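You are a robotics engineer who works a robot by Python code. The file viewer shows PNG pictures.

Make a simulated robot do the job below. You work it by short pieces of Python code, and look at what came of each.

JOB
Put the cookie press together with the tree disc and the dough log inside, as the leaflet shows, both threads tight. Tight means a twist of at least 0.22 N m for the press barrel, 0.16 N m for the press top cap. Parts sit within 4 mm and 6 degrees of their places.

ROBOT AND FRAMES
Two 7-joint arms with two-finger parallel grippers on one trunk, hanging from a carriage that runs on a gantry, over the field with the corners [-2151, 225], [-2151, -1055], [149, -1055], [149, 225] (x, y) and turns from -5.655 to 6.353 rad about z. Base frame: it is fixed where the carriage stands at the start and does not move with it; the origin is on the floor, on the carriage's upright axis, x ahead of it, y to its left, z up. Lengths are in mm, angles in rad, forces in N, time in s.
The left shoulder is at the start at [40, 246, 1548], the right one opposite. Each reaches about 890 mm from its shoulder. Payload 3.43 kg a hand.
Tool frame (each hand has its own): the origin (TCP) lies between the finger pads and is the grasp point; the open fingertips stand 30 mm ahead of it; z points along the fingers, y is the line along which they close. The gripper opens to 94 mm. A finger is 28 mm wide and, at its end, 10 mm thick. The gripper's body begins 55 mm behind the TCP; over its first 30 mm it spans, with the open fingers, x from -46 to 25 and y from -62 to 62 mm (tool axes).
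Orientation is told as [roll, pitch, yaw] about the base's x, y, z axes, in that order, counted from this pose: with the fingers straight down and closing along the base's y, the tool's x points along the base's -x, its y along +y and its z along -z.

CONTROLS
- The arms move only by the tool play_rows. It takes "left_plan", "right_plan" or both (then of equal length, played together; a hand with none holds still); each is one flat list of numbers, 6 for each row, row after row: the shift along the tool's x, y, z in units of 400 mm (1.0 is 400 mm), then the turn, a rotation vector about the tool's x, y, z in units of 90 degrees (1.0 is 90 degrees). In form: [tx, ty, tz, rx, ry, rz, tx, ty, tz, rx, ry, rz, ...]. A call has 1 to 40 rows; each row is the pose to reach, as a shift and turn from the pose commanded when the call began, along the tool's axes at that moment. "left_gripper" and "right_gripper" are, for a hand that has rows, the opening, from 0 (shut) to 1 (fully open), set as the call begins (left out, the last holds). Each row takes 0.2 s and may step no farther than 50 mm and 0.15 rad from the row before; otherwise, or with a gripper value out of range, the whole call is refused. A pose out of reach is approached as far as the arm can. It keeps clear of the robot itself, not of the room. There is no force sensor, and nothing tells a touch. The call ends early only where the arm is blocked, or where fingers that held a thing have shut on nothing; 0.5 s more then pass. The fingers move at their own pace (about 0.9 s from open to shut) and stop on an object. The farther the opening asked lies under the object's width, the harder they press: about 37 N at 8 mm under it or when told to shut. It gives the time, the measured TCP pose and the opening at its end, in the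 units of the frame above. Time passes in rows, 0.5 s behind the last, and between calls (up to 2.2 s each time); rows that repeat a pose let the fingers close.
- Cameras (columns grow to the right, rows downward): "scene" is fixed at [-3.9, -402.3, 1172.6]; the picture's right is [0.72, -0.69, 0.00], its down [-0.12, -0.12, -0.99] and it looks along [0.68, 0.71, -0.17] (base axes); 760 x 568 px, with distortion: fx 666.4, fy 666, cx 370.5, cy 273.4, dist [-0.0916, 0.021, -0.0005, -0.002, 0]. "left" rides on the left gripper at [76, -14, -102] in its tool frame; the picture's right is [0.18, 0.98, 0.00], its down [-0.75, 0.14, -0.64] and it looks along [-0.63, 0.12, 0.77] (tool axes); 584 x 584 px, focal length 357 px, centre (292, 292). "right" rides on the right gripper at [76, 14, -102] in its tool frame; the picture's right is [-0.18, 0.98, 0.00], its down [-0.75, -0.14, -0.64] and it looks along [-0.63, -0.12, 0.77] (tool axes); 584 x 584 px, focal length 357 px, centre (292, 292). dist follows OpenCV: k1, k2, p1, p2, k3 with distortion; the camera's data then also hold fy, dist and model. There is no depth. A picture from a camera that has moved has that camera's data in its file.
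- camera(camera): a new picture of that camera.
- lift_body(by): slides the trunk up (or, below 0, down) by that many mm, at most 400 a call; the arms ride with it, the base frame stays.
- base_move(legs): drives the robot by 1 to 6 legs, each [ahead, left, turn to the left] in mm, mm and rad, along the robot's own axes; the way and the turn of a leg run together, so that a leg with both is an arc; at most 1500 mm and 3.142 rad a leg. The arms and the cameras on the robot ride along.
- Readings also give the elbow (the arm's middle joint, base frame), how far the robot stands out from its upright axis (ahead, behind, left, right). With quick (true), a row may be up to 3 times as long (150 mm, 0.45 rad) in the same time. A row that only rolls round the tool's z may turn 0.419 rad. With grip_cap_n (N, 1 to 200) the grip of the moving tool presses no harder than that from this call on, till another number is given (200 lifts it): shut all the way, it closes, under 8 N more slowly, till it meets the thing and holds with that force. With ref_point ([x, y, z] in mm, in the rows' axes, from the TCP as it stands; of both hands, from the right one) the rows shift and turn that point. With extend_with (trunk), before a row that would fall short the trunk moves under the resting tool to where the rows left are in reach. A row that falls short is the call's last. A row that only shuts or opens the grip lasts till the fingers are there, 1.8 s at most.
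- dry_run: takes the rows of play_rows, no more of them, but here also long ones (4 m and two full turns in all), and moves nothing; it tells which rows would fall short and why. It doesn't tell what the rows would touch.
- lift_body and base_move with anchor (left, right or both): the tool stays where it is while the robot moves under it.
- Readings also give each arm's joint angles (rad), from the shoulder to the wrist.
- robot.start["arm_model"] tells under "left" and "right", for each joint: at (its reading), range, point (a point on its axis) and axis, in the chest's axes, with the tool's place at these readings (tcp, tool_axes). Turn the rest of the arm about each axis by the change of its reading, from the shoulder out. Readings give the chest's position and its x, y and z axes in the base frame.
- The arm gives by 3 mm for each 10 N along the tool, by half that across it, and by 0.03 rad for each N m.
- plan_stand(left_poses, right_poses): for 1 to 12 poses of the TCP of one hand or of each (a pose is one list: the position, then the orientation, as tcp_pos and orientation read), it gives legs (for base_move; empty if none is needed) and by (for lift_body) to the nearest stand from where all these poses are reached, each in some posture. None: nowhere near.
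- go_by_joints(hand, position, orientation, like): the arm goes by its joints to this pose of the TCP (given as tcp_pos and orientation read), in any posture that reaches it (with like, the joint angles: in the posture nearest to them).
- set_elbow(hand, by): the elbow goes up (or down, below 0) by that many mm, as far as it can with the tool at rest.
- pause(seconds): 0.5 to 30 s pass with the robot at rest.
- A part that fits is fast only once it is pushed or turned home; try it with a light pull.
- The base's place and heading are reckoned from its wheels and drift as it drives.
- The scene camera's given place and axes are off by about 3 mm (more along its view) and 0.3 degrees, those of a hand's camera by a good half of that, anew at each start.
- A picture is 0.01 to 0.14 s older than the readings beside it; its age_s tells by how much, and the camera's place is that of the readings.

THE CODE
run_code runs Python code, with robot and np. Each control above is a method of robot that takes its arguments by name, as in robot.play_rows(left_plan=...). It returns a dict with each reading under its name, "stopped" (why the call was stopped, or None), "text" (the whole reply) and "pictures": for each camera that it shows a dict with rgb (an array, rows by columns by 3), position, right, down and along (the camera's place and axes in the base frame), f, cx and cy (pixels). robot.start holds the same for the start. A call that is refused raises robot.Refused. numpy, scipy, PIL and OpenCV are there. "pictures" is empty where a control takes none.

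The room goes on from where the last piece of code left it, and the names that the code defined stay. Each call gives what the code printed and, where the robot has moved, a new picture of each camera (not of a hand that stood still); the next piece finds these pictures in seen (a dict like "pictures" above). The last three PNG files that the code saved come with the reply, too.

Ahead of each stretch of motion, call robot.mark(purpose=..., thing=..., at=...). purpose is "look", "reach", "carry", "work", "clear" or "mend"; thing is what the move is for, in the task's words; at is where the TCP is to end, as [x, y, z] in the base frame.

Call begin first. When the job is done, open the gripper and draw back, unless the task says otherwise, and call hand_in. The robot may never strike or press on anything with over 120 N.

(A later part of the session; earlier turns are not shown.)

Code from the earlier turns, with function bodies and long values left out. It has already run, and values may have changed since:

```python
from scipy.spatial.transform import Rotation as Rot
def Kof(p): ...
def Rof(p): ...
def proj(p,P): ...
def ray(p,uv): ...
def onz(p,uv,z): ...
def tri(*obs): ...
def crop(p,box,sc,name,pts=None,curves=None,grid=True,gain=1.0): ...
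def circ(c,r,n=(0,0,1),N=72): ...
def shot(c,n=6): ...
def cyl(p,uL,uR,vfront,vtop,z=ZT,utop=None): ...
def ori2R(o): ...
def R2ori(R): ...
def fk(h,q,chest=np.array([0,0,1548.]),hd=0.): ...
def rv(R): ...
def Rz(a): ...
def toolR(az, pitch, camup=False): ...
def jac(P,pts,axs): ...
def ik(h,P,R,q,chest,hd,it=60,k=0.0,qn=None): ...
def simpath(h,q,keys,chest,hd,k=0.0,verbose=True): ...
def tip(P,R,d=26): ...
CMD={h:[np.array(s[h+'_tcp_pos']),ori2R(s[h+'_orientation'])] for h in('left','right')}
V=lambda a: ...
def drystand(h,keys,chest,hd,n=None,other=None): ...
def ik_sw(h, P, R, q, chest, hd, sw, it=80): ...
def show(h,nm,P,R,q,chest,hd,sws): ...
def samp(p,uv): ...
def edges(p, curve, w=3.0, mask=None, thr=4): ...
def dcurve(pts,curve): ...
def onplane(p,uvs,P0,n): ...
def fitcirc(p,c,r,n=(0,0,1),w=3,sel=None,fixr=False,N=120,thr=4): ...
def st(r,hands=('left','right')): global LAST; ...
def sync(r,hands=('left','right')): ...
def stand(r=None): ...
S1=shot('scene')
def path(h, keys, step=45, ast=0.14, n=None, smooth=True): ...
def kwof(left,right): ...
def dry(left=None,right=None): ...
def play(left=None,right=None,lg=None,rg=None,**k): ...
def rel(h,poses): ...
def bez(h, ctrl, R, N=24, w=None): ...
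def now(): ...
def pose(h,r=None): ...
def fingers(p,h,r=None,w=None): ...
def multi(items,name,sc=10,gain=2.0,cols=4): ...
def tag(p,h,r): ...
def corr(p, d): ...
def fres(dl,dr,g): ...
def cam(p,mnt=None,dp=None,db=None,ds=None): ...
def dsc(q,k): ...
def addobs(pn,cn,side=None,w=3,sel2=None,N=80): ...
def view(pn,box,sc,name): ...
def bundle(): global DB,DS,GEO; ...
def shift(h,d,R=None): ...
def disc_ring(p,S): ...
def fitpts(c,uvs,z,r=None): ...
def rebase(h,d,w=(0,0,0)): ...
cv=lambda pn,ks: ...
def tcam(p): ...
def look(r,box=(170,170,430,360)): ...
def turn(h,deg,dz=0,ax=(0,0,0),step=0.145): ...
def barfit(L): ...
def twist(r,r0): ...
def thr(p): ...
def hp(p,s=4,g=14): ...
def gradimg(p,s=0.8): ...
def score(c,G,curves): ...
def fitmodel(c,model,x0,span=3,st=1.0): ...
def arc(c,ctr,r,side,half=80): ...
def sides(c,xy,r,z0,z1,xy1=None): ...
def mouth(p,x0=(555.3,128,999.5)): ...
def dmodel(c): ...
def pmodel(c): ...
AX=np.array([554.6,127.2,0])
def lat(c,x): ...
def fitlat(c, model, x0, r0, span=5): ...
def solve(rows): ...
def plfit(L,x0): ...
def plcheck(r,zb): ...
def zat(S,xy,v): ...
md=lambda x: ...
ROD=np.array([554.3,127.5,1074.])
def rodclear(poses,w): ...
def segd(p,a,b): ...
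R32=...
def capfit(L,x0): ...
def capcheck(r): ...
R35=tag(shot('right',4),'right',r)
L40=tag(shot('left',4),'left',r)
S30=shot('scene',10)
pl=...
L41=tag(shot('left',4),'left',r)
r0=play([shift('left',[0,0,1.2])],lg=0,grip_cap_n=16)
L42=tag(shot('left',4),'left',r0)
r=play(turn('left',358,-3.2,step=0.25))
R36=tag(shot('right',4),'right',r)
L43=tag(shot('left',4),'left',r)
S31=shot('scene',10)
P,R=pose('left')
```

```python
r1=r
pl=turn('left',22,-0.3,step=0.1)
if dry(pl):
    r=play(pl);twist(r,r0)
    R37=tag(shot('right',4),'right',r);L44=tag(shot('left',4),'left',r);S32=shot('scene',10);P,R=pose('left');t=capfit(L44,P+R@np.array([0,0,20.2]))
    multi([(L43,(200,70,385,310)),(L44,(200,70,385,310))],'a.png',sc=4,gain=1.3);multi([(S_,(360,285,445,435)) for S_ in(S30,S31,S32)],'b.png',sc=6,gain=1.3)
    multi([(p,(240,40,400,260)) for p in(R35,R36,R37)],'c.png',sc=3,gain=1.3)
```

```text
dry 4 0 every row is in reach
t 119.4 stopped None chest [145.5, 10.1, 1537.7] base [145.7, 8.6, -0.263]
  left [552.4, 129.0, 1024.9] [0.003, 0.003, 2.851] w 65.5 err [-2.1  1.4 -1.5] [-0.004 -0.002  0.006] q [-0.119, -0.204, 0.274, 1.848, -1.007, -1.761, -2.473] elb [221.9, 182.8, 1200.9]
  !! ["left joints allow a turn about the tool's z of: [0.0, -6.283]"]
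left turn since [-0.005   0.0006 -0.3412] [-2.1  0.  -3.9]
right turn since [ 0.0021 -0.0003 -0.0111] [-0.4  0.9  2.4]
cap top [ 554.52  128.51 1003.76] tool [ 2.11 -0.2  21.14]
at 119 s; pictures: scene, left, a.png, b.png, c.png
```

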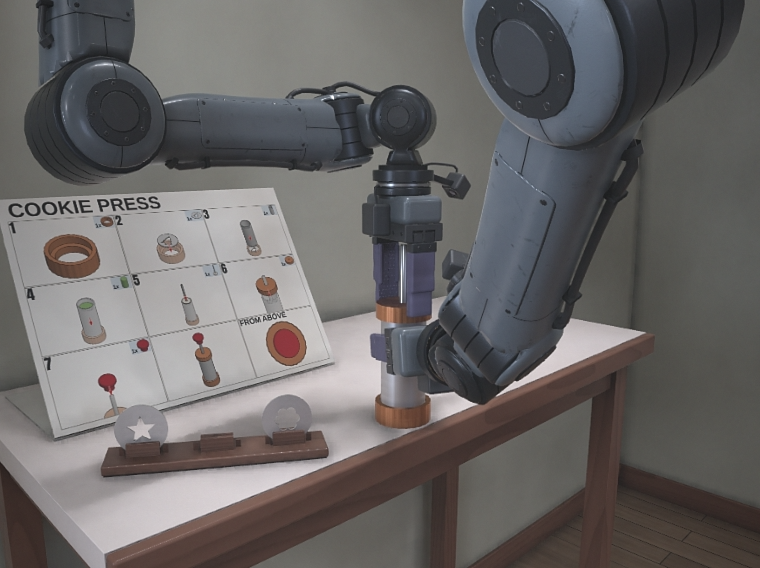

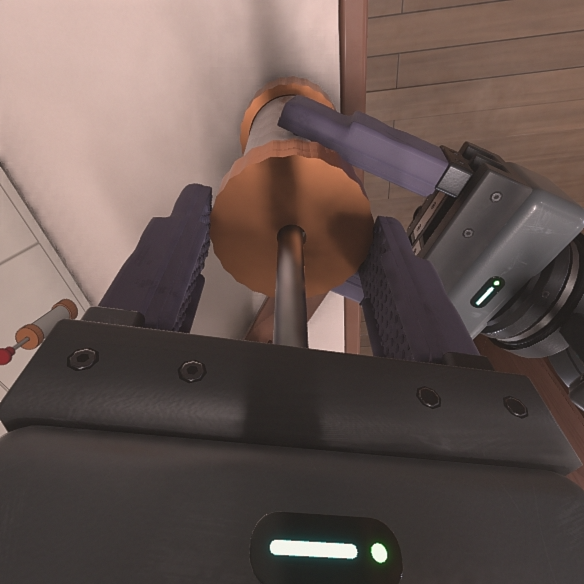

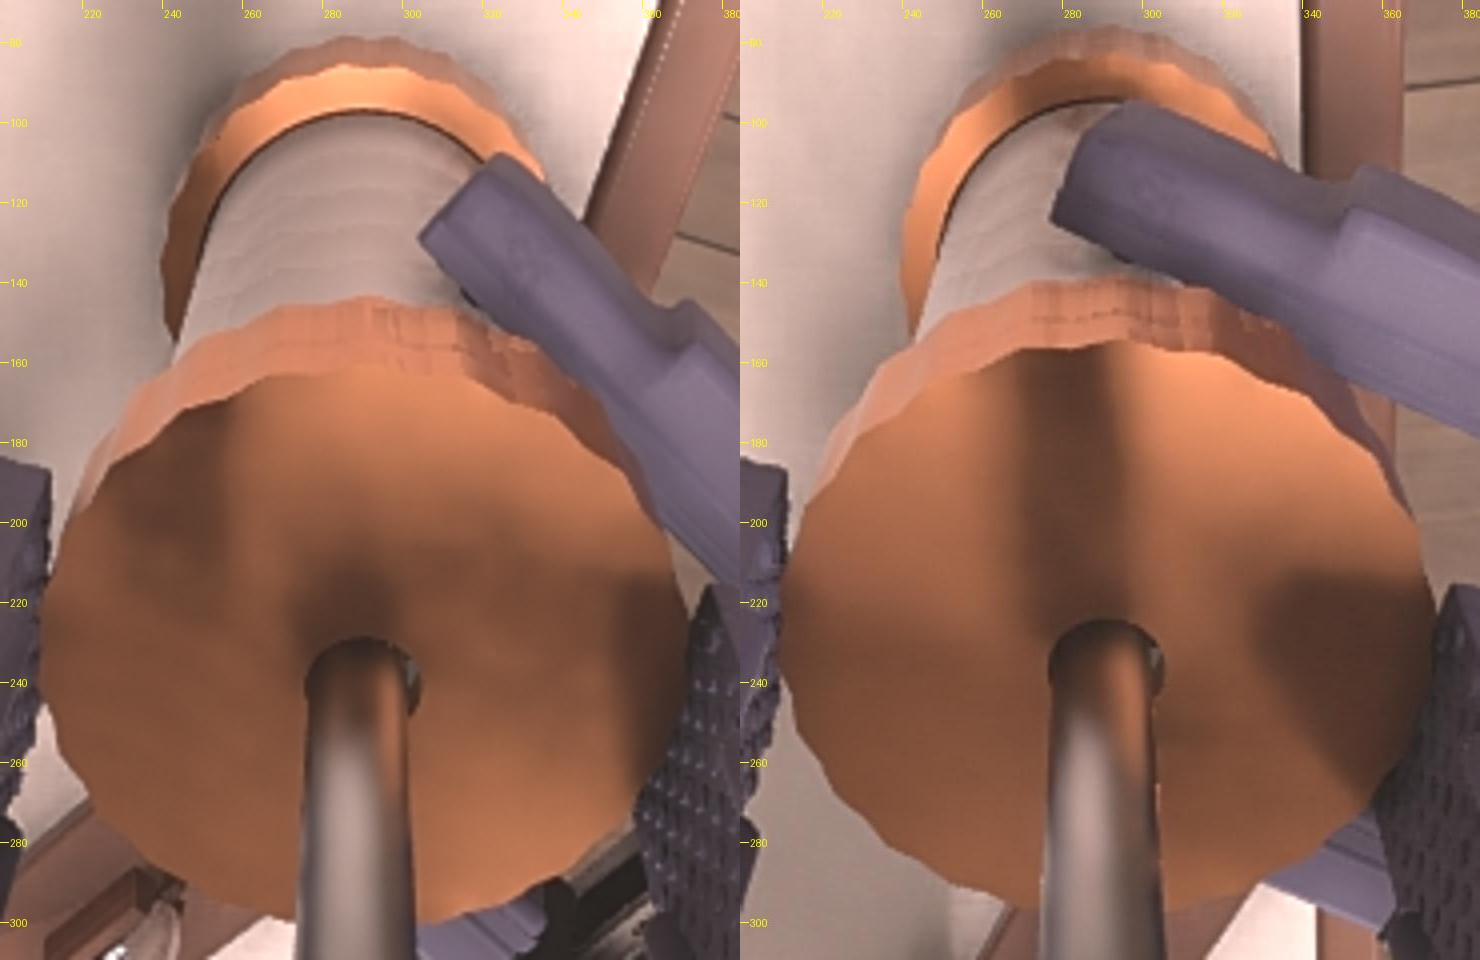

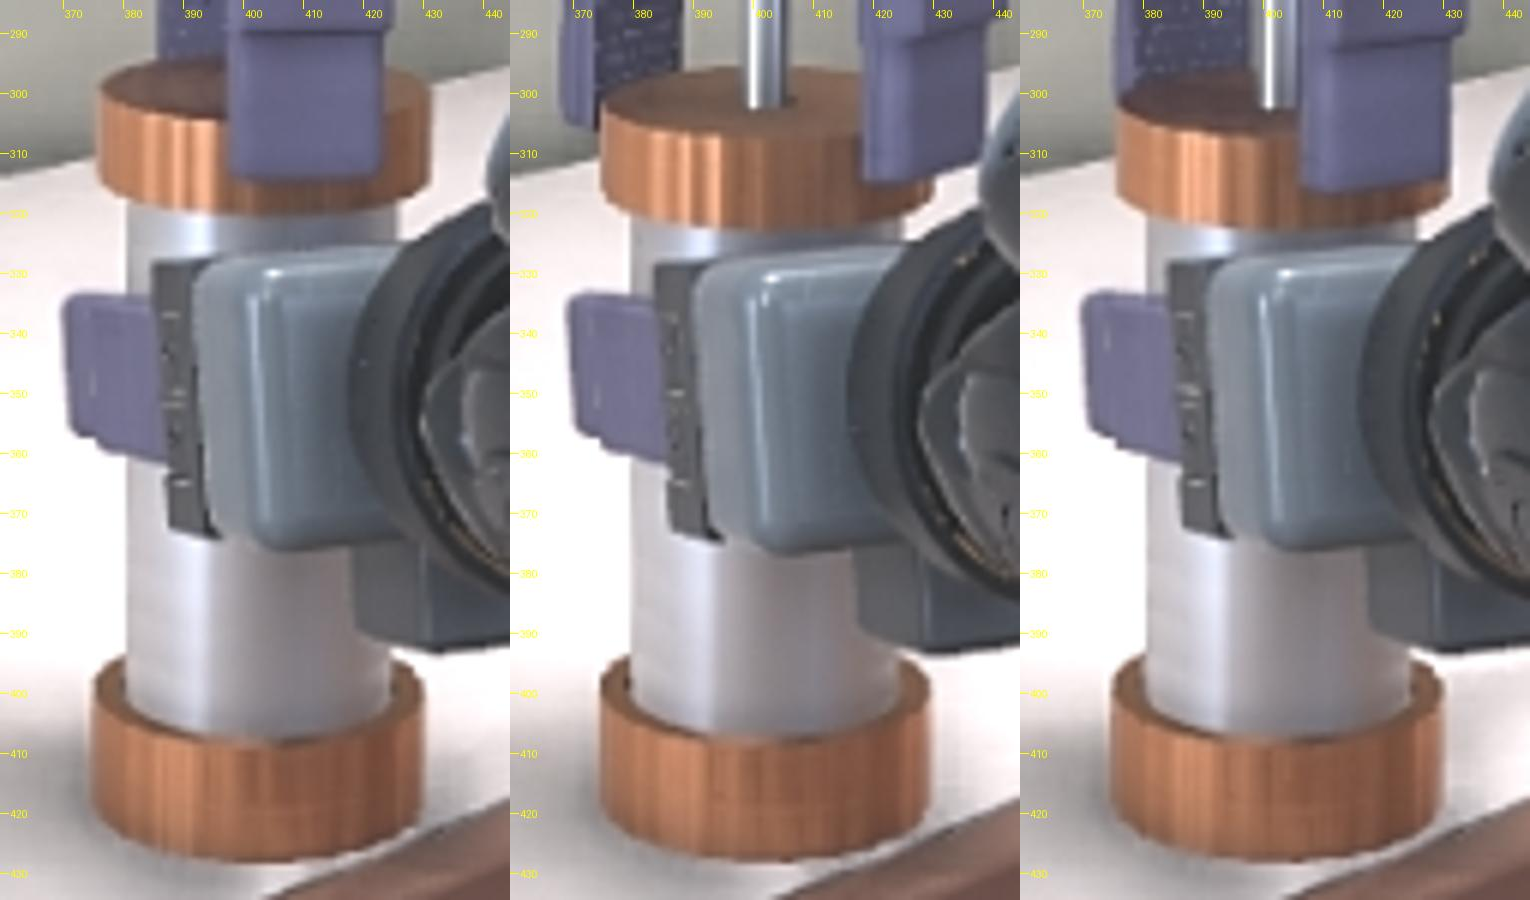

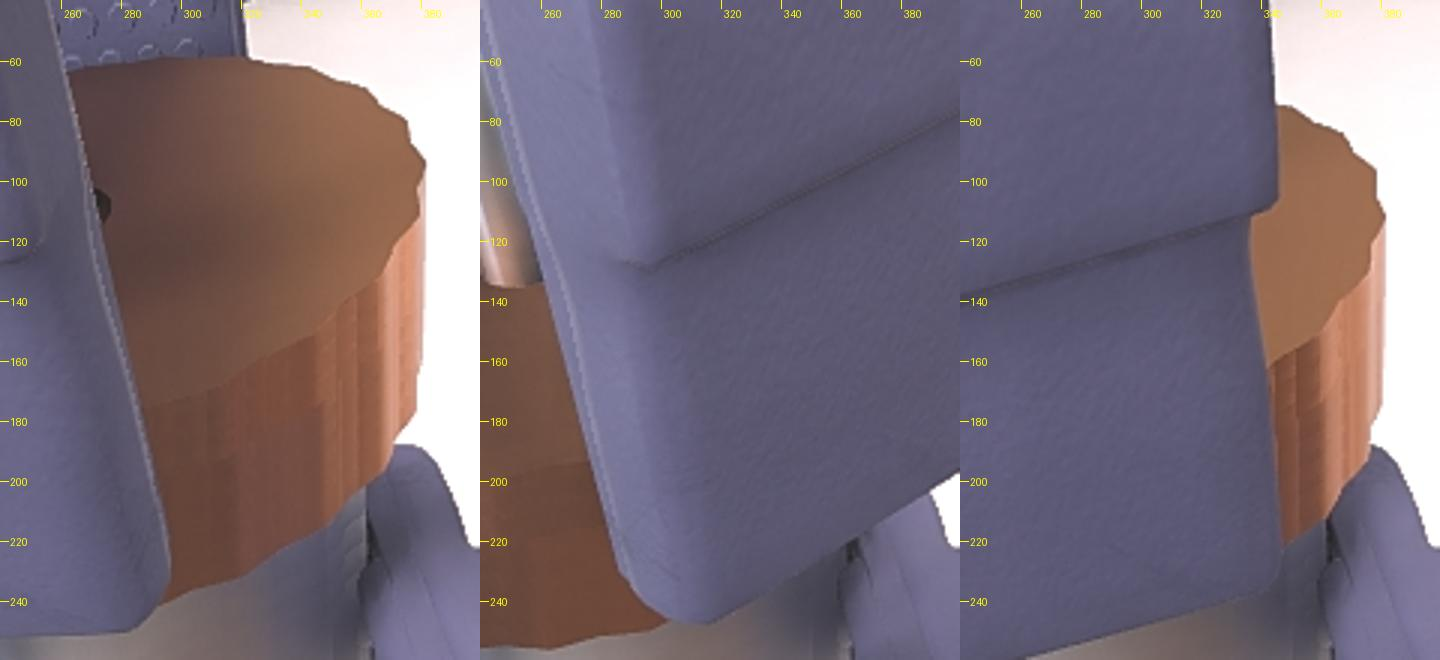

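```python
print(cyl(cam(S1),486.5,501.3,345.6,326,z=860.3))
crop(R32,(530,20,584,110),10,'a.png',curves=[proj(cam(R32),k) for k in[circ((904,247,860.3),12.5),circ((904,247,885.5),21.5)]])
crop(S1,(475,315,515,355),20,'b.png',curves=[proj(cam(S1),k) for k in[circ((904,247,860.3),12.5),circ((904,247,885.5),21.5)]])
crop(R37,(430,0,584,130),5,'c.png')
KN=np.array([904,247,885.5]);GK=np.array([0,0,20.]);ch,hd=stand()
def Ry(d): return Rot.from_euler('y',d,degrees=True).as_matrix()
def knobkeys(pit,drop):
    K=toolR(0,pit);p0,r0_=CMD['left'];p1=p0+[14,-4,18];p4=KN-K@GK-K[:,2]*45+[0,0,drop];ks=[(p1,r0_)]
    for t in np.linspace(0,1,31)[1:]:
        p=(1-t)**3*p1+3*t*(1-t)**2*np.array([690,100,1070])+3*t*t*(1-t)*np.array([800,235,1060])+t**3*p4
        ks.append((p,Ry(-(90-pit)*t)@V(-197*(1-t))))
    return ks,K
for pit,drop in((57,55),(60,65)):
    ks,K=knobkeys(pit,drop);pl=path('left',ks,ast=.146);dry(pl);print(min(rodclear(pl,78)))
    o=simpath('left',LAST['left_joint angles'],[('k',)+k for k in ks[6::6]],ch,hd)
    K2=toolR(-15,pit)
    simpath('left',o[-1][0],[('g',KN-K@GK,K),('pl',np.array([554,127.5,1110])-K2@GK,K2),('pr',np.array([554,127.5,1075])-K2@GK,K2)],ch-[0,0,drop],hd)
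```

```text
(array([904.9, 246.5, 860.3]), np.float64(25.1), np.float64(31.0))
dry 26 0 every row is in reach
6
k          [ 0.03 -0.06  0.16  1.76 -0.71 -1.69 -1.94] err 0.0 0.0 mx 0 marg 0.31 elb [ 284.  210. 1200.] px [145. 131. 442.  99.]
k          [ 0.11  0.06  0.09  1.65 -0.39 -1.54 -1.5 ] err 0.0 0.0 mx 0 marg 0.46 elb [ 319.  243. 1205.] px [163. 128. 449. 104.]
k          [ 0.19  0.09  0.12  1.5  -0.07 -1.36 -1.16] err 0.0 0.0 mx 0 marg 0.49 elb [ 346.  245. 1212.] px [186. 122. 446. 119.]
k          [ 0.31 -0.    0.29  1.29  0.17 -1.12 -0.89] err 0.0 0.0 mx 0 marg 0.4 elb [ 378.  211. 1224.] px [229. 109. 442. 142.]
k          [ 0.51 -0.09  0.62  0.99  0.23 -0.8  -0.58] err 0.0 0.0 mx 0 marg 0.31 elb [ 426.  175. 1254.] px [286.  80. 443. 172.]
g          [ 0.65  0.02  0.64  0.6   0.18 -0.59 -0.53] err 0.0 0.0 mx 0 marg 0.42 elb [ 472.  204. 1229.] px [304. 109. 452. 232.]
pl         [-0.11  0.69 -0.79  2.46  1.15 -1.46 -0.15] err 0.0 0.0 mx 0 marg 0.06 elb [ 291.  432. 1207.] px [ 70. 132. 310.  49.]
pr         [-0.4   0.16 -0.4   2.37  1.   -1.28 -0.62] err 0.0 0.0 mx 0 marg 0.14 elb [ 158.  305. 1161.] px [-19. 174. 311.  83.]
dry 26 0 every row is in reach
6
k          [ 0.04 -0.07  0.17  1.75 -0.71 -1.71 -1.95] err 0.0 0.0 mx 0 marg 0.3 elb [ 285.  207. 1201.] px [148. 130. 443.  99.]
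k          [ 0.12  0.05  0.1   1.64 -0.4  -1.56 -1.51] err 0.0 0.0 mx 0 marg 0.45 elb [ 322.  238. 1206.] px [168. 127. 451. 103.]
k          [ 0.21  0.08  0.13  1.49 -0.08 -1.39 -1.17] err 0.0 0.0 mx 0 marg 0.48 elb [ 352.  242. 1214.] px [192. 120. 449. 116.]
k          [ 0.33  0.01  0.27  1.28  0.18 -1.18 -0.89] err 0.0 0.0 mx 0 marg 0.42 elb [ 386.  214. 1228.] px [234. 107. 446. 135.]
k          [ 0.53 -0.07  0.57  0.99  0.29 -0.88 -0.57] err 0.0 0.0 mx 0 marg 0.33 elb [ 434.  179. 1259.] px [290.  77. 448. 160.]
g          [ 0.66  0.03  0.6   0.62  0.22 -0.68 -0.52] err 0.0 0.0 mx 0 marg 0.43 elb [ 476.  204. 1222.] px [307. 115. 456. 228.]
pl         [-0.15  0.66 -0.66  2.47  0.92 -1.57 -0.02] err 0.0 0.0 mx 0 marg 0.04 elb [ 281.  428. 1193.] px [ 64. 144. 318.  44.]
pr         [-0.26  0.49 -0.58  2.39  1.   -1.44 -0.26] err 0.0 0.0 mx 0 marg 0.12 elb [ 234.  390. 1169.] px [ 34. 165. 319.  78.]
at 119 s; pictures: scene, a.png, b.png, c.png
```

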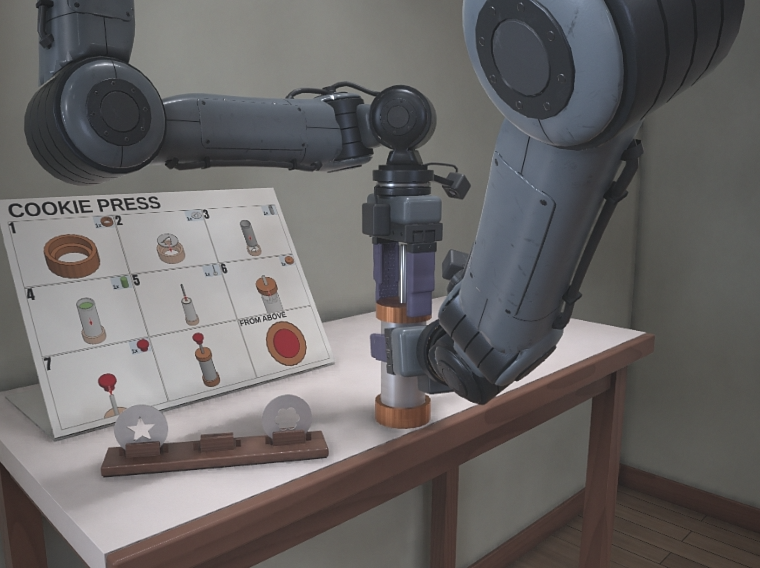

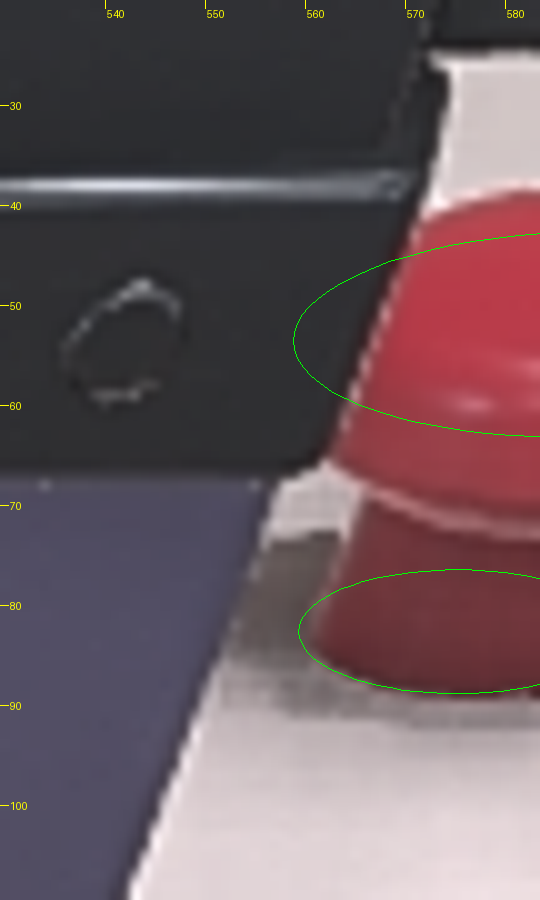

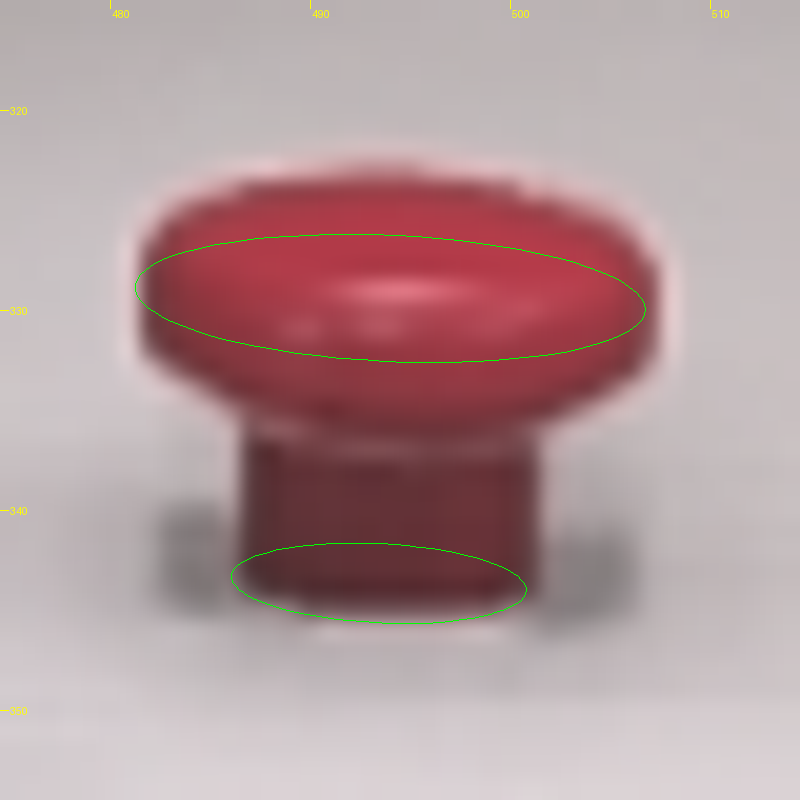

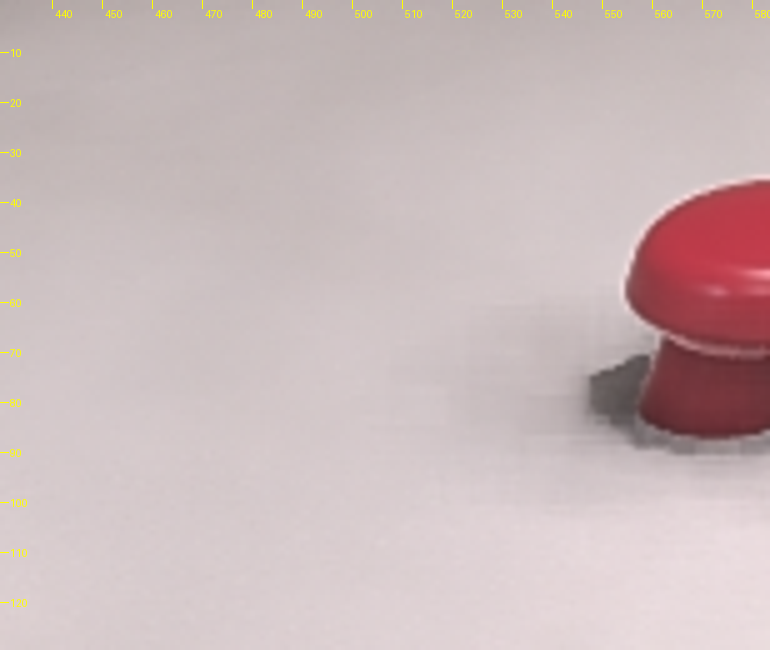

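```python
KN=np.array([904.6,246.5,885.])
for pit,drop in((62,72),):
    ks,K=knobkeys(pit,drop);pl=path('left',ks,ast=.146);dry(pl);print(rodclear(pl,78));print(np.round([p for p,_ in pl[:5]]))
    o=simpath('left',LAST['left_joint angles'],[('k',)+k for k in pl],ch,hd,verbose=False);print([round(segd(ROD,p[3],p[4])) for q,p in o])
    o=simpath('left',o[-1][0],[('g',KN-K@GK,K)],ch-[0,0,drop],hd);p=o[-1][1];print('rod',segd(ROD,p[3],p[4]))
    for az in(-15,-22,-30):
        K2=toolR(az,pit)
        simpath('left',o[-1][0],[('up',KN-K@GK+[-100,-20,230],toolR(az/3,pit)),('pl',np.array([554,127.5,1112])-K2@GK,K2),('pr',np.array([554,127.5,1075])-K2@GK,K2)],ch,hd)
```

```text
dry 26 0 every row is in reach
[6, 19, 23, 28, 30, 35, 40, 45, 48, 53, 61, 71, 84, 99, 115, 132, 146, 158, 166, 174, 183, 194, 206, 219, 230, 242]
[[ 568.  124. 1043.]
 [ 583.  122. 1047.]
 [ 598.  121. 1050.]
 [ 612.  122. 1052.]
 [ 627.  123. 1054.]]
[154, 155, 157, 159, 161, 162, 164, 166, 167, 169, 170, 171, 172, 172, 173, 173, 172, 172, 171, 170, 169, 169, 169, 170, 172, 173]
g          [ 0.68  0.04  0.56  0.62  0.24 -0.73 -0.49] err 0.0 0.0 mx 0 marg 0.44 elb [ 480.  206. 1219.] px [309. 118. 460. 226.]
rod 131.74252350934876
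up         [ 0.29 -0.07  0.27  1.64  0.55 -1.39 -0.67] err 0.0 0.0 mx 0 marg 0.33 elb [ 365.  190. 1222.] px [229. 110. 424.  66.]
pl         [-0.36  0.28 -0.41  2.32  0.84 -1.39 -0.36] err 0.0 0.0 mx 0 marg 0.19 elb [ 183.  339. 1219.] px [ -5. 115. 324.  39.]
pr         [-0.46 -0.07 -0.2   2.24  0.66 -1.24 -0.57] err 0.0 0.0 mx 0 marg 0.28 elb [ 122.  240. 1222.] px [-52. 104. 324.  75.]
up         [ 0.29 -0.08  0.3   1.65  0.49 -1.4  -0.68] err 0.0 0.0 mx 0 marg 0.32 elb [ 364.  186. 1222.] px [230. 110. 422.  67.]
pl         [-0.44 -0.04 -0.17  2.33  0.58 -1.38 -0.61] err 0.0 0.0 mx 0 marg 0.18 elb [ 130.  250. 1219.] px [-44. 108. 320.  41.]
pr         [-0.47 -0.33 -0.    2.25  0.44 -1.25 -0.8 ] err 0.0 0.0 mx 0 marg 0.07 elb [ 107.  163. 1237.] px [-55.  73. 320.  76.]
up         [ 0.29 -0.1   0.34  1.65  0.43 -1.41 -0.69] err 0.0 0.0 mx 0 marg 0.3 elb [ 364.  182. 1223.] px [233. 109. 420.  67.]
pl         [-0.44 -0.33  0.04  2.34  0.34 -1.42 -0.85] err 0.0 0.0 mx 0 marg 0.08 elb [ 116.  162. 1234.] px [-41.  79. 317.  43.]
pr         [-0.43 -0.4   0.19  2.25  0.13 -1.32 -0.85] err 23.5 0.09 mx 24 marg 0.0 elb [ 115.  142. 1240.] px [-37.  68. 313.  78.]
at 119 s; pictures: scene
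```

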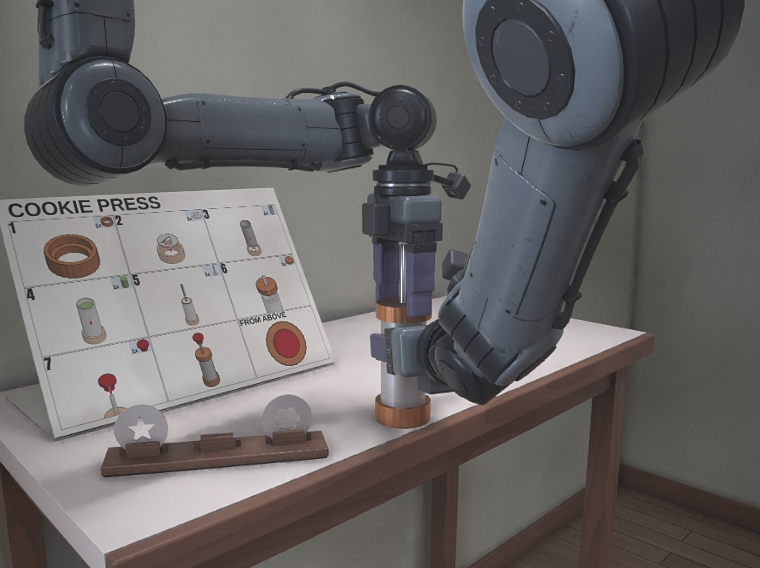

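```python
import inspect
print(CMD['left'][0], CMD['right'][0])
print(KN, GK, AX, ROD)
ks,K=knobkeys(62,72)
for k in ks: print(np.round(k[0],1), np.round(k[1][:,2],2), np.round(k[1][:,0],2))
print(K)
p=robot.camera(camera='scene')
from PIL import Image
Image.fromarray(p['pictures']['scene']['rgb']).resize((1520,1136),Image.LANCZOS).save('s.png')
```

```text
[ 554.48406772  127.57923665 1026.4       ] [547.21263746 114.88896098 957.91076367]
[904.6 246.5 885. ] [ 0.  0. 20.] [554.6 127.2   0. ] [ 554.3  127.5 1074. ]
[ 568.5  123.6 1044.4] [-0.  0. -1.] [ 0.96 -0.29 -0.  ]
[ 580.6  121.7 1046.8] [ 0.02  0.   -1.  ] [ 0.98 -0.18  0.02]
[ 592.6  120.9 1049. ] [ 0.03  0.   -1.  ] [ 1.   -0.07  0.03]
[ 604.6  121.  1051. ] [ 0.05 -0.   -1.  ] [1.   0.05 0.05]
[ 616.4  121.9 1052.7] [ 0.07 -0.   -1.  ] [0.98 0.16 0.06]
[ 628.2  123.7 1054.2] [ 0.08 -0.   -1.  ] [0.96 0.27 0.08]
[ 639.8  126.2 1055.5] [ 0.1 -0.  -1. ] [0.92 0.38 0.09]
[ 651.4  129.4 1056.5] [ 0.11 -0.   -0.99] [0.87 0.48 0.1 ]
[ 662.8  133.2 1057.3] [ 0.13 -0.   -0.99] [0.81 0.58 0.11]
[ 674.1  137.6 1057.8] [ 0.15 -0.   -0.99] [0.73 0.67 0.11]
[ 685.3  142.4 1058.1] [ 0.16 -0.   -0.99] [0.65 0.75 0.11]
[ 696.3  147.7 1058.2] [ 0.18 -0.   -0.98] [0.56 0.82 0.1 ]
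[ 707.2  153.3 1058. ] [ 0.19 -0.   -0.98] [0.46 0.88 0.09]
[ 718.   159.3 1057.6] [ 0.21 -0.   -0.98] [0.36 0.93 0.08]
[ 728.6  165.5 1057. ] [ 0.23 -0.   -0.97] [0.25 0.97 0.06]
[ 739.1  171.9 1056.1] [ 0.24 -0.   -0.97] [0.14 0.99 0.04]
[ 749.4  178.4 1055. ] [ 0.26 -0.   -0.97] [0.03 1.   0.01]
[ 759.5  184.9 1053.6] [ 0.27 -0.   -0.96] [-0.08  1.   -0.02]
[ 769.5  191.5 1052. ] [ 0.29 -0.   -0.96] [-0.19  0.98 -0.06]
[ 779.3  197.9 1050.2] [ 0.3  -0.   -0.95] [-0.29  0.95 -0.09]
[ 788.9  204.3 1048.1] [ 0.32 -0.   -0.95] [-0.39  0.91 -0.13]
[ 798.4  210.4 1045.8] [ 0.34 -0.   -0.94] [-0.48  0.86 -0.17]
[ 807.6  216.3 1043.3] [ 0.35 -0.   -0.94] [-0.57  0.79 -0.21]
[ 816.7  221.9 1040.5] [ 0.37 -0.   -0.93] [-0.65  0.72 -0.25]
[ 825.5  227.  1037.5] [ 0.38 -0.   -0.92] [-0.71  0.63 -0.29]
[ 834.2  231.8 1034.2] [ 0.4  -0.   -0.92] [-0.77  0.54 -0.33]
[ 842.6  236.  1030.7] [ 0.41 -0.   -0.91] [-0.82  0.44 -0.37]
[ 850.8  239.6 1027. ] [ 0.43 -0.   -0.9 ] [-0.85  0.34 -0.4 ]
[ 858.8  242.6 1023. ] [ 0.44 -0.   -0.9 ] [-0.87  0.23 -0.43]
[ 866.6  244.9 1018.8] [ 0.46 -0.   -0.89] [-0.88  0.11 -0.45]
[ 874.1  246.5 1014.4] [ 0.47  0.   -0.88] [-0.88  0.   -0.47]
[[-0.88294759 -0.          0.46947156]
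 [ 0.          1.          0.        ]
 [-0.46947156  0.         -0.88294759]]
at 119 s; pictures: s.png
```

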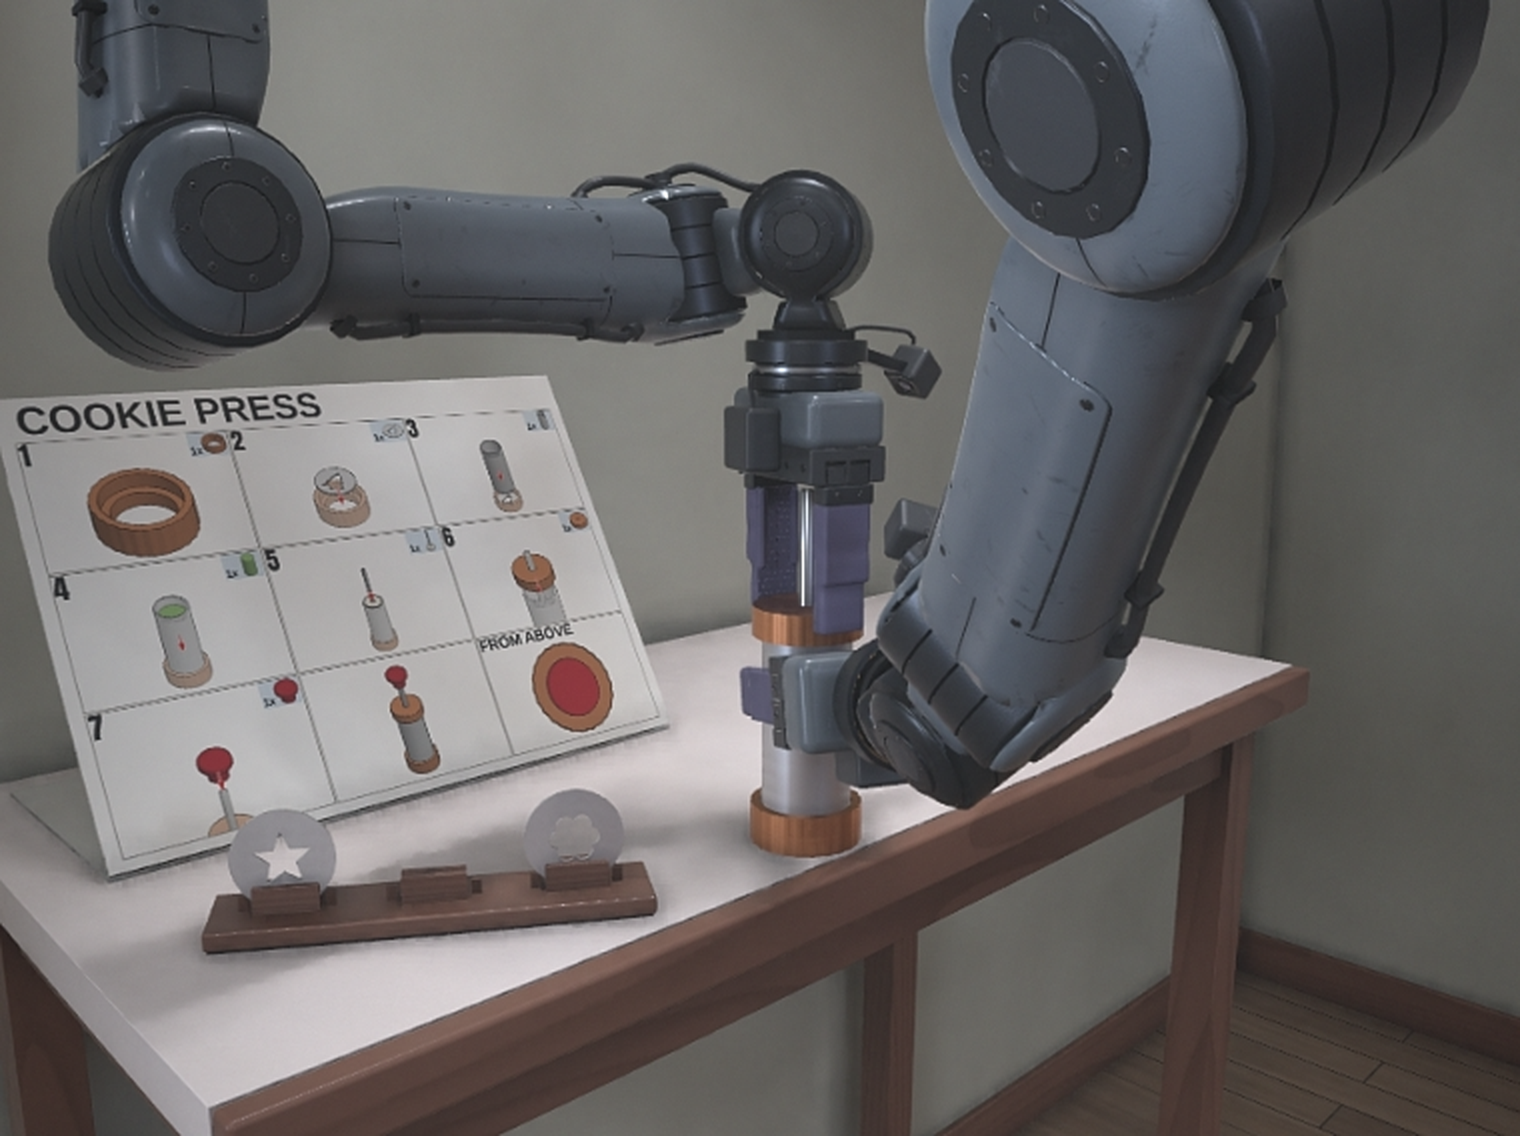

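```python
ks,K=knobkeys(62,72); pl=path('left',ks,ast=.146)
print(type(pl), len(pl))
try:
    print(np.round(rodclear(pl,78),1))
except Exception as e: print('rc',e)
d=dry(left=pl)
print(d if not isinstance(d,dict) else d.get('text'))
for i,(P,R) in enumerate(pl[:8]): print(np.round(P,1), np.round(R[:,0],2))
print(LAST['text'] if isinstance(LAST,dict) and 'text' in LAST else type(LAST))
```

```text
<class 'list'> 26
[  6  19  23  28  30  35  40  45  48  53  61  71  84  99 115 132 146 158 166 174 183 194 206 219 230 242]
dry 26 0 every row is in reach
True
[ 567.7  123.8 1043.4] [ 0.96 -0.29 -0.  ]
[ 582.9  121.6 1047.3] [ 0.99 -0.16  0.02]
[ 597.6  120.9 1049.9] [ 1.   -0.02  0.04]
[ 612.2  121.6 1052.1] [0.99 0.12 0.06]
[ 626.6  123.5 1054. ] [0.96 0.26 0.08]
[ 640.9  126.5 1055.6] [0.92 0.39 0.09]
[ 655.   130.6 1056.8] [0.85 0.52 0.1 ]
[ 668.9  135.6 1057.6] [0.77 0.63 0.11]
clock: 119.4
left_tcp_pos: [552.4, 129.0, 1024.9]
left_orientation: [0.003, 0.003, 2.851]
left_grip_width: 65.5
left_joint angles: [-0.119, -0.204, 0.274, 1.848, -1.007, -1.761, -2.473]
left_elbow: [221.9, 182.8, 1200.9]
right_tcp_pos: [547.3, 114.8, 958.3]
right_orientation: [-0.007, 1.357, -2.028]
right_grip_width: 53.3
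right_joint angles: [0.469, 0.005, -1.546, 0.813, 0.049, 0.489, -2.625]
right_elbow: [280.1, -249.6, 1237.3]
left joints allow a turn about the tool's z of: [0.0, -6.283]
trunk travel left (down, up): [-771.0, 10.0]
robot x, y, heading: [145.7, 8.6, -0.263]
stands out: [466.0, 94.0, 327.0, 304.0]
chest position: [145.5, 10.1, 1537.7]
chest axes: [[0.9658, -0.2591, -0.0001], [0.2591, 0.9658, 0.0], [0.0001, 0.0, 1.0]]
at 119 s; pictures: scene
```

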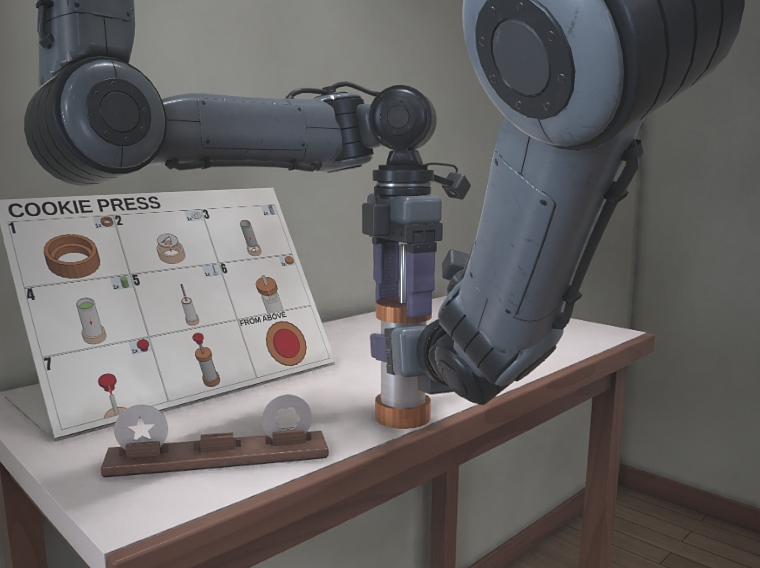

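```python
robot.mark(purpose='clear', thing='press top cap', at=[568,124,1044])
r=play(left=[(CMD['left'][0].copy(),CMD['left'][1].copy())], lg=78)
print(r['stopped'], r['left_grip_width'])
if r['stopped'] is None and r['left_grip_width']>74:
    G=np.array(KN)-K@np.array(GK)
    robot.mark(purpose='reach', thing='press knob', at=[float(v) for v in G])
    r=play(left=pl)
    st(r); print(r['stopped'])
```

```text
t 120.1 stopped None chest [145.5, 10.1, 1537.7] base [145.7, 8.6, -0.263]
  left [552.4, 129.2, 1024.8] [0.001, 0.002, 2.84] w 78.5 err [-2.1  1.6 -1.6] [-0.002 -0.002 -0.005] q [-0.119, -0.206, 0.276, 1.847, -1.011, -1.763, -2.48] elb [225.3, 181.7, 1201.7]
  !! ["left joints allow a turn about the tool's z of: [0.0, -6.283]"]
None 78.5
t 126.0 stopped None chest [145.6, 10.1, 1538.1] base [145.7, 8.6, -0.263]
  left [872.3, 245.4, 1015.4] [-0.005, -0.483, 0.001] w 78.5 err [-1.8 -1.1  1. ] [-0.004  0.006 -0.001] q [0.56, -0.075, 0.565, 0.986, 0.358, -0.929, -0.63] elb [441.7, 177.8, 1265.5]
  !! ["left joints allow a turn about the tool's z of: [5.585, -5.585]"]
t 126.0 stopped None chest [145.6, 10.1, 1538.1] base [145.7, 8.6, -0.263]
  left [872.3, 245.4, 1015.4] [-0.005, -0.483, 0.001] w 78.5 err [-1.8 -1.1  1. ] [-0.004  0.006 -0.001] q [0.56, -0.075, 0.565, 0.986, 0.358, -0.929, -0.63] elb [441.7, 177.8, 1265.5]
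  right [547.3, 114.7, 958.3] [-0.004, 1.359, -2.016] w 53.3 err [ 0.1 -0.2  0.4] [-0.002  0.002 -0.005] q [0.475, 0.002, -1.552, 0.805, 0.042, 0.501, -2.625] elb [281.6, -247.4, 1236.7]
None
at 126 s; pictures: scene, left
```

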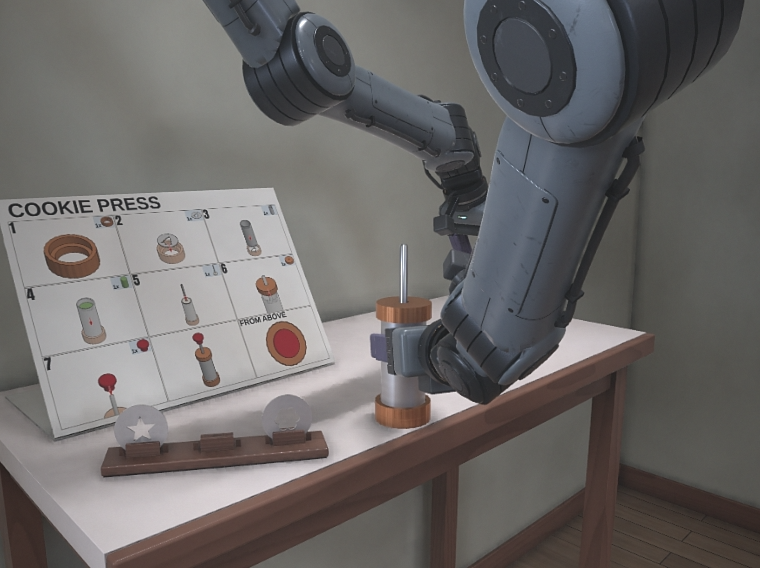

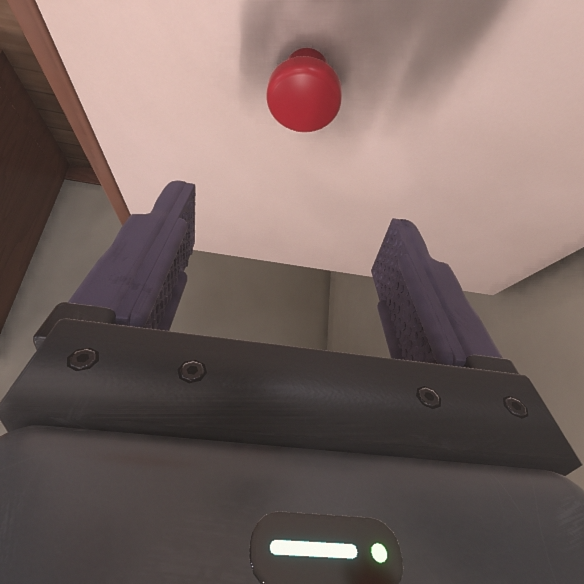

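```python
L1=shot('left',6)
print(type(L1), L1.keys())
KN=np.array(KN,float)
cs=[circ(KN,22),circ([KN[0],KN[1],860.3],12.5)]
crop(L1,(244,30,364,150),8,'a.png',curves=[proj(L1,c) for c in cs])
S1=shot('scene',6)
crop(S1,(364,225,444,335),10,'b.png',curves=[proj(S1,circ([554.2,127.5,1074.5],5)),proj(S1,circ([554.2,127.5,1004.5],32))])
print(L1['position'])
```

```text
<class 'dict'> dict_keys(['position', 'right', 'down', 'along', 'f', 'cx', 'cy', 'age_s', 'rgb'])
[ 757.9  231.5 1071.3]
at 126 s; pictures: a.png, b.png
```

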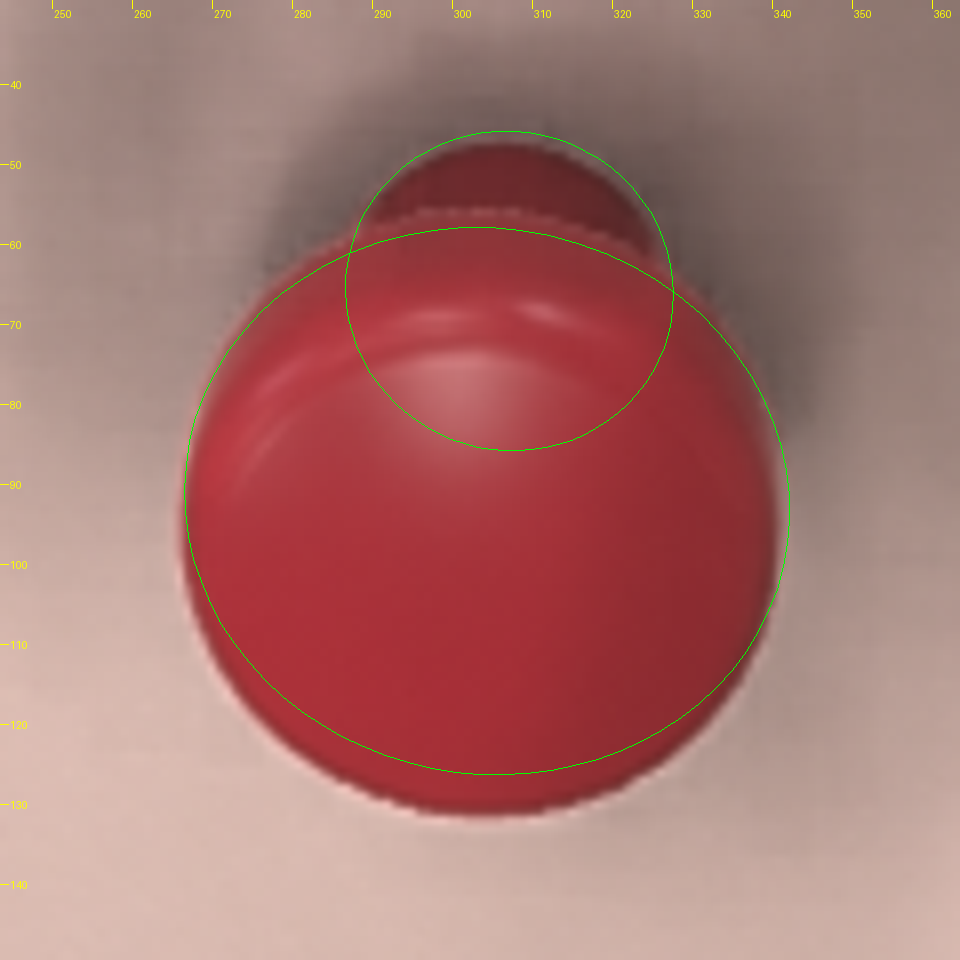

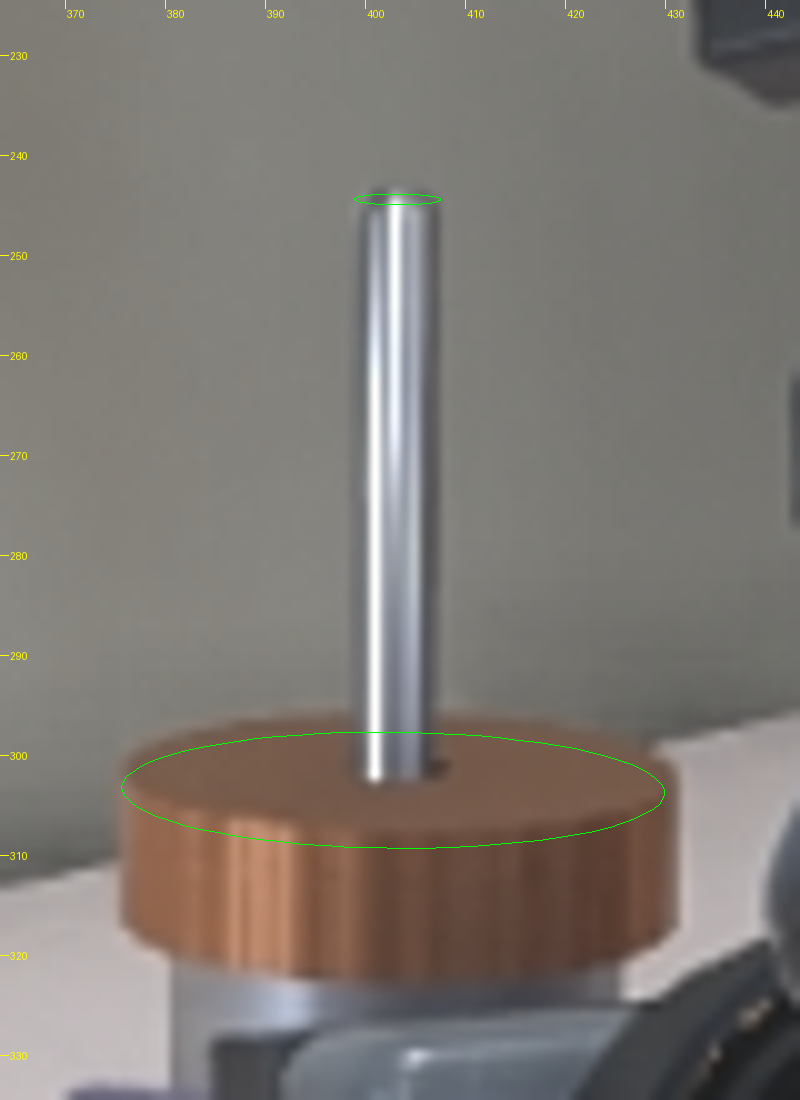

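```python
L1=tag(L1,'left',r) or L1
c1=cam(L1)
cs=[circ(KN,22),circ([KN[0],KN[1],860.3],12.5)]
crop(L1,(244,30,364,150),8,'a.png',curves=[proj(c1,c) for c in cs])
G=KN-K@np.array(GK)
pl2=path('left',[(G-K[:,2]*45,K),(G,K)])
print(dry(left=pl2))
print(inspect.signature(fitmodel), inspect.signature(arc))
```

```text
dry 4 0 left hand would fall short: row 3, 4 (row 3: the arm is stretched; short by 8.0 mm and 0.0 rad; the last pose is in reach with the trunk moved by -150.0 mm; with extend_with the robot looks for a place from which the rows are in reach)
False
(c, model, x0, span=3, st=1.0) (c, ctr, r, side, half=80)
at 126 s; pictures: scene, a.png
```

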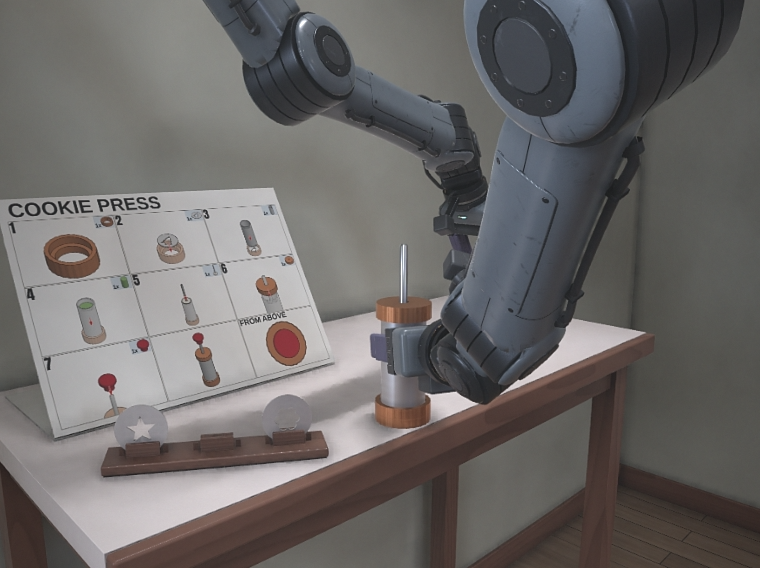

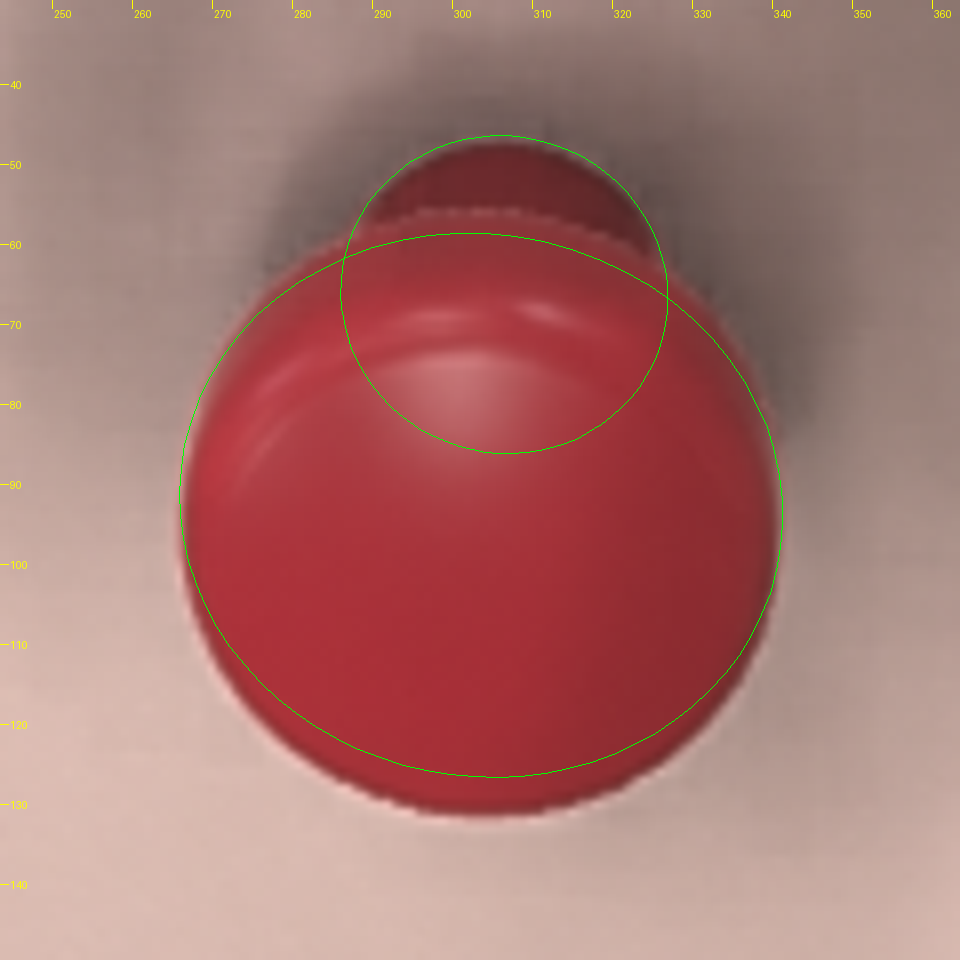

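```python
r=robot.lift_body(by=-72, anchor='right'); LAST=r
CMD['left'][0]=CMD['left'][0]+np.array([0,0,-72.])
st(r); print(r['text'])
```

```text
t 127.7 stopped None chest [146.1, 9.5, 1466.5] base [145.7, 8.6, -0.263]
  left [870.9, 246.1, 942.5] [0.001, -0.483, -0.005] w 78.5 err [-3.2 -0.4  0.1] [ 0.001  0.006 -0.005] q [0.569, -0.087, 0.586, 0.988, 0.38, -0.92, -0.67] elb [444.2, 175.3, 1194.7]
  right [547.2, 114.8, 958.3] [-0.007, 1.358, -2.014] w 53.3 err [-0.  -0.1  0.4] [-0.002  0.003 -0.   ] q [0.538, 0.171, -1.553, 1.208, 0.023, 0.262, -2.574] elb [282.7, -310.4, 1172.3]
clock: 127.7
left_tcp_pos: [870.9, 246.1, 942.5]
left_orientation: [0.001, -0.483, -0.005]
left_grip_width: 78.5
left_joint angles: [0.569, -0.087, 0.586, 0.988, 0.38, -0.92, -0.67]
left_elbow: [444.2, 175.3, 1194.7]
right_tcp_pos: [547.2, 114.8, 958.3]
right_orientation: [-0.007, 1.358, -2.014]
right_grip_width: 53.3
right_joint angles: [0.538, 0.171, -1.553, 1.208, 0.023, 0.262, -2.574]
right_elbow: [282.7, -310.4, 1172.3]
trunk travel left (down, up): [-699.0, 82.0]
robot x, y, heading: [145.7, 8.6, -0.263]
stands out: [677.0, 94.0, 471.0, 342.0]
chest position: [146.1, 9.5, 1466.5]
chest axes: [[0.9658, -0.2591, -0.0002], [0.2591, 0.9658, -0.0001], [0.0002, 0.0001, 1.0]]
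at 128 s; pictures: scene, left
```

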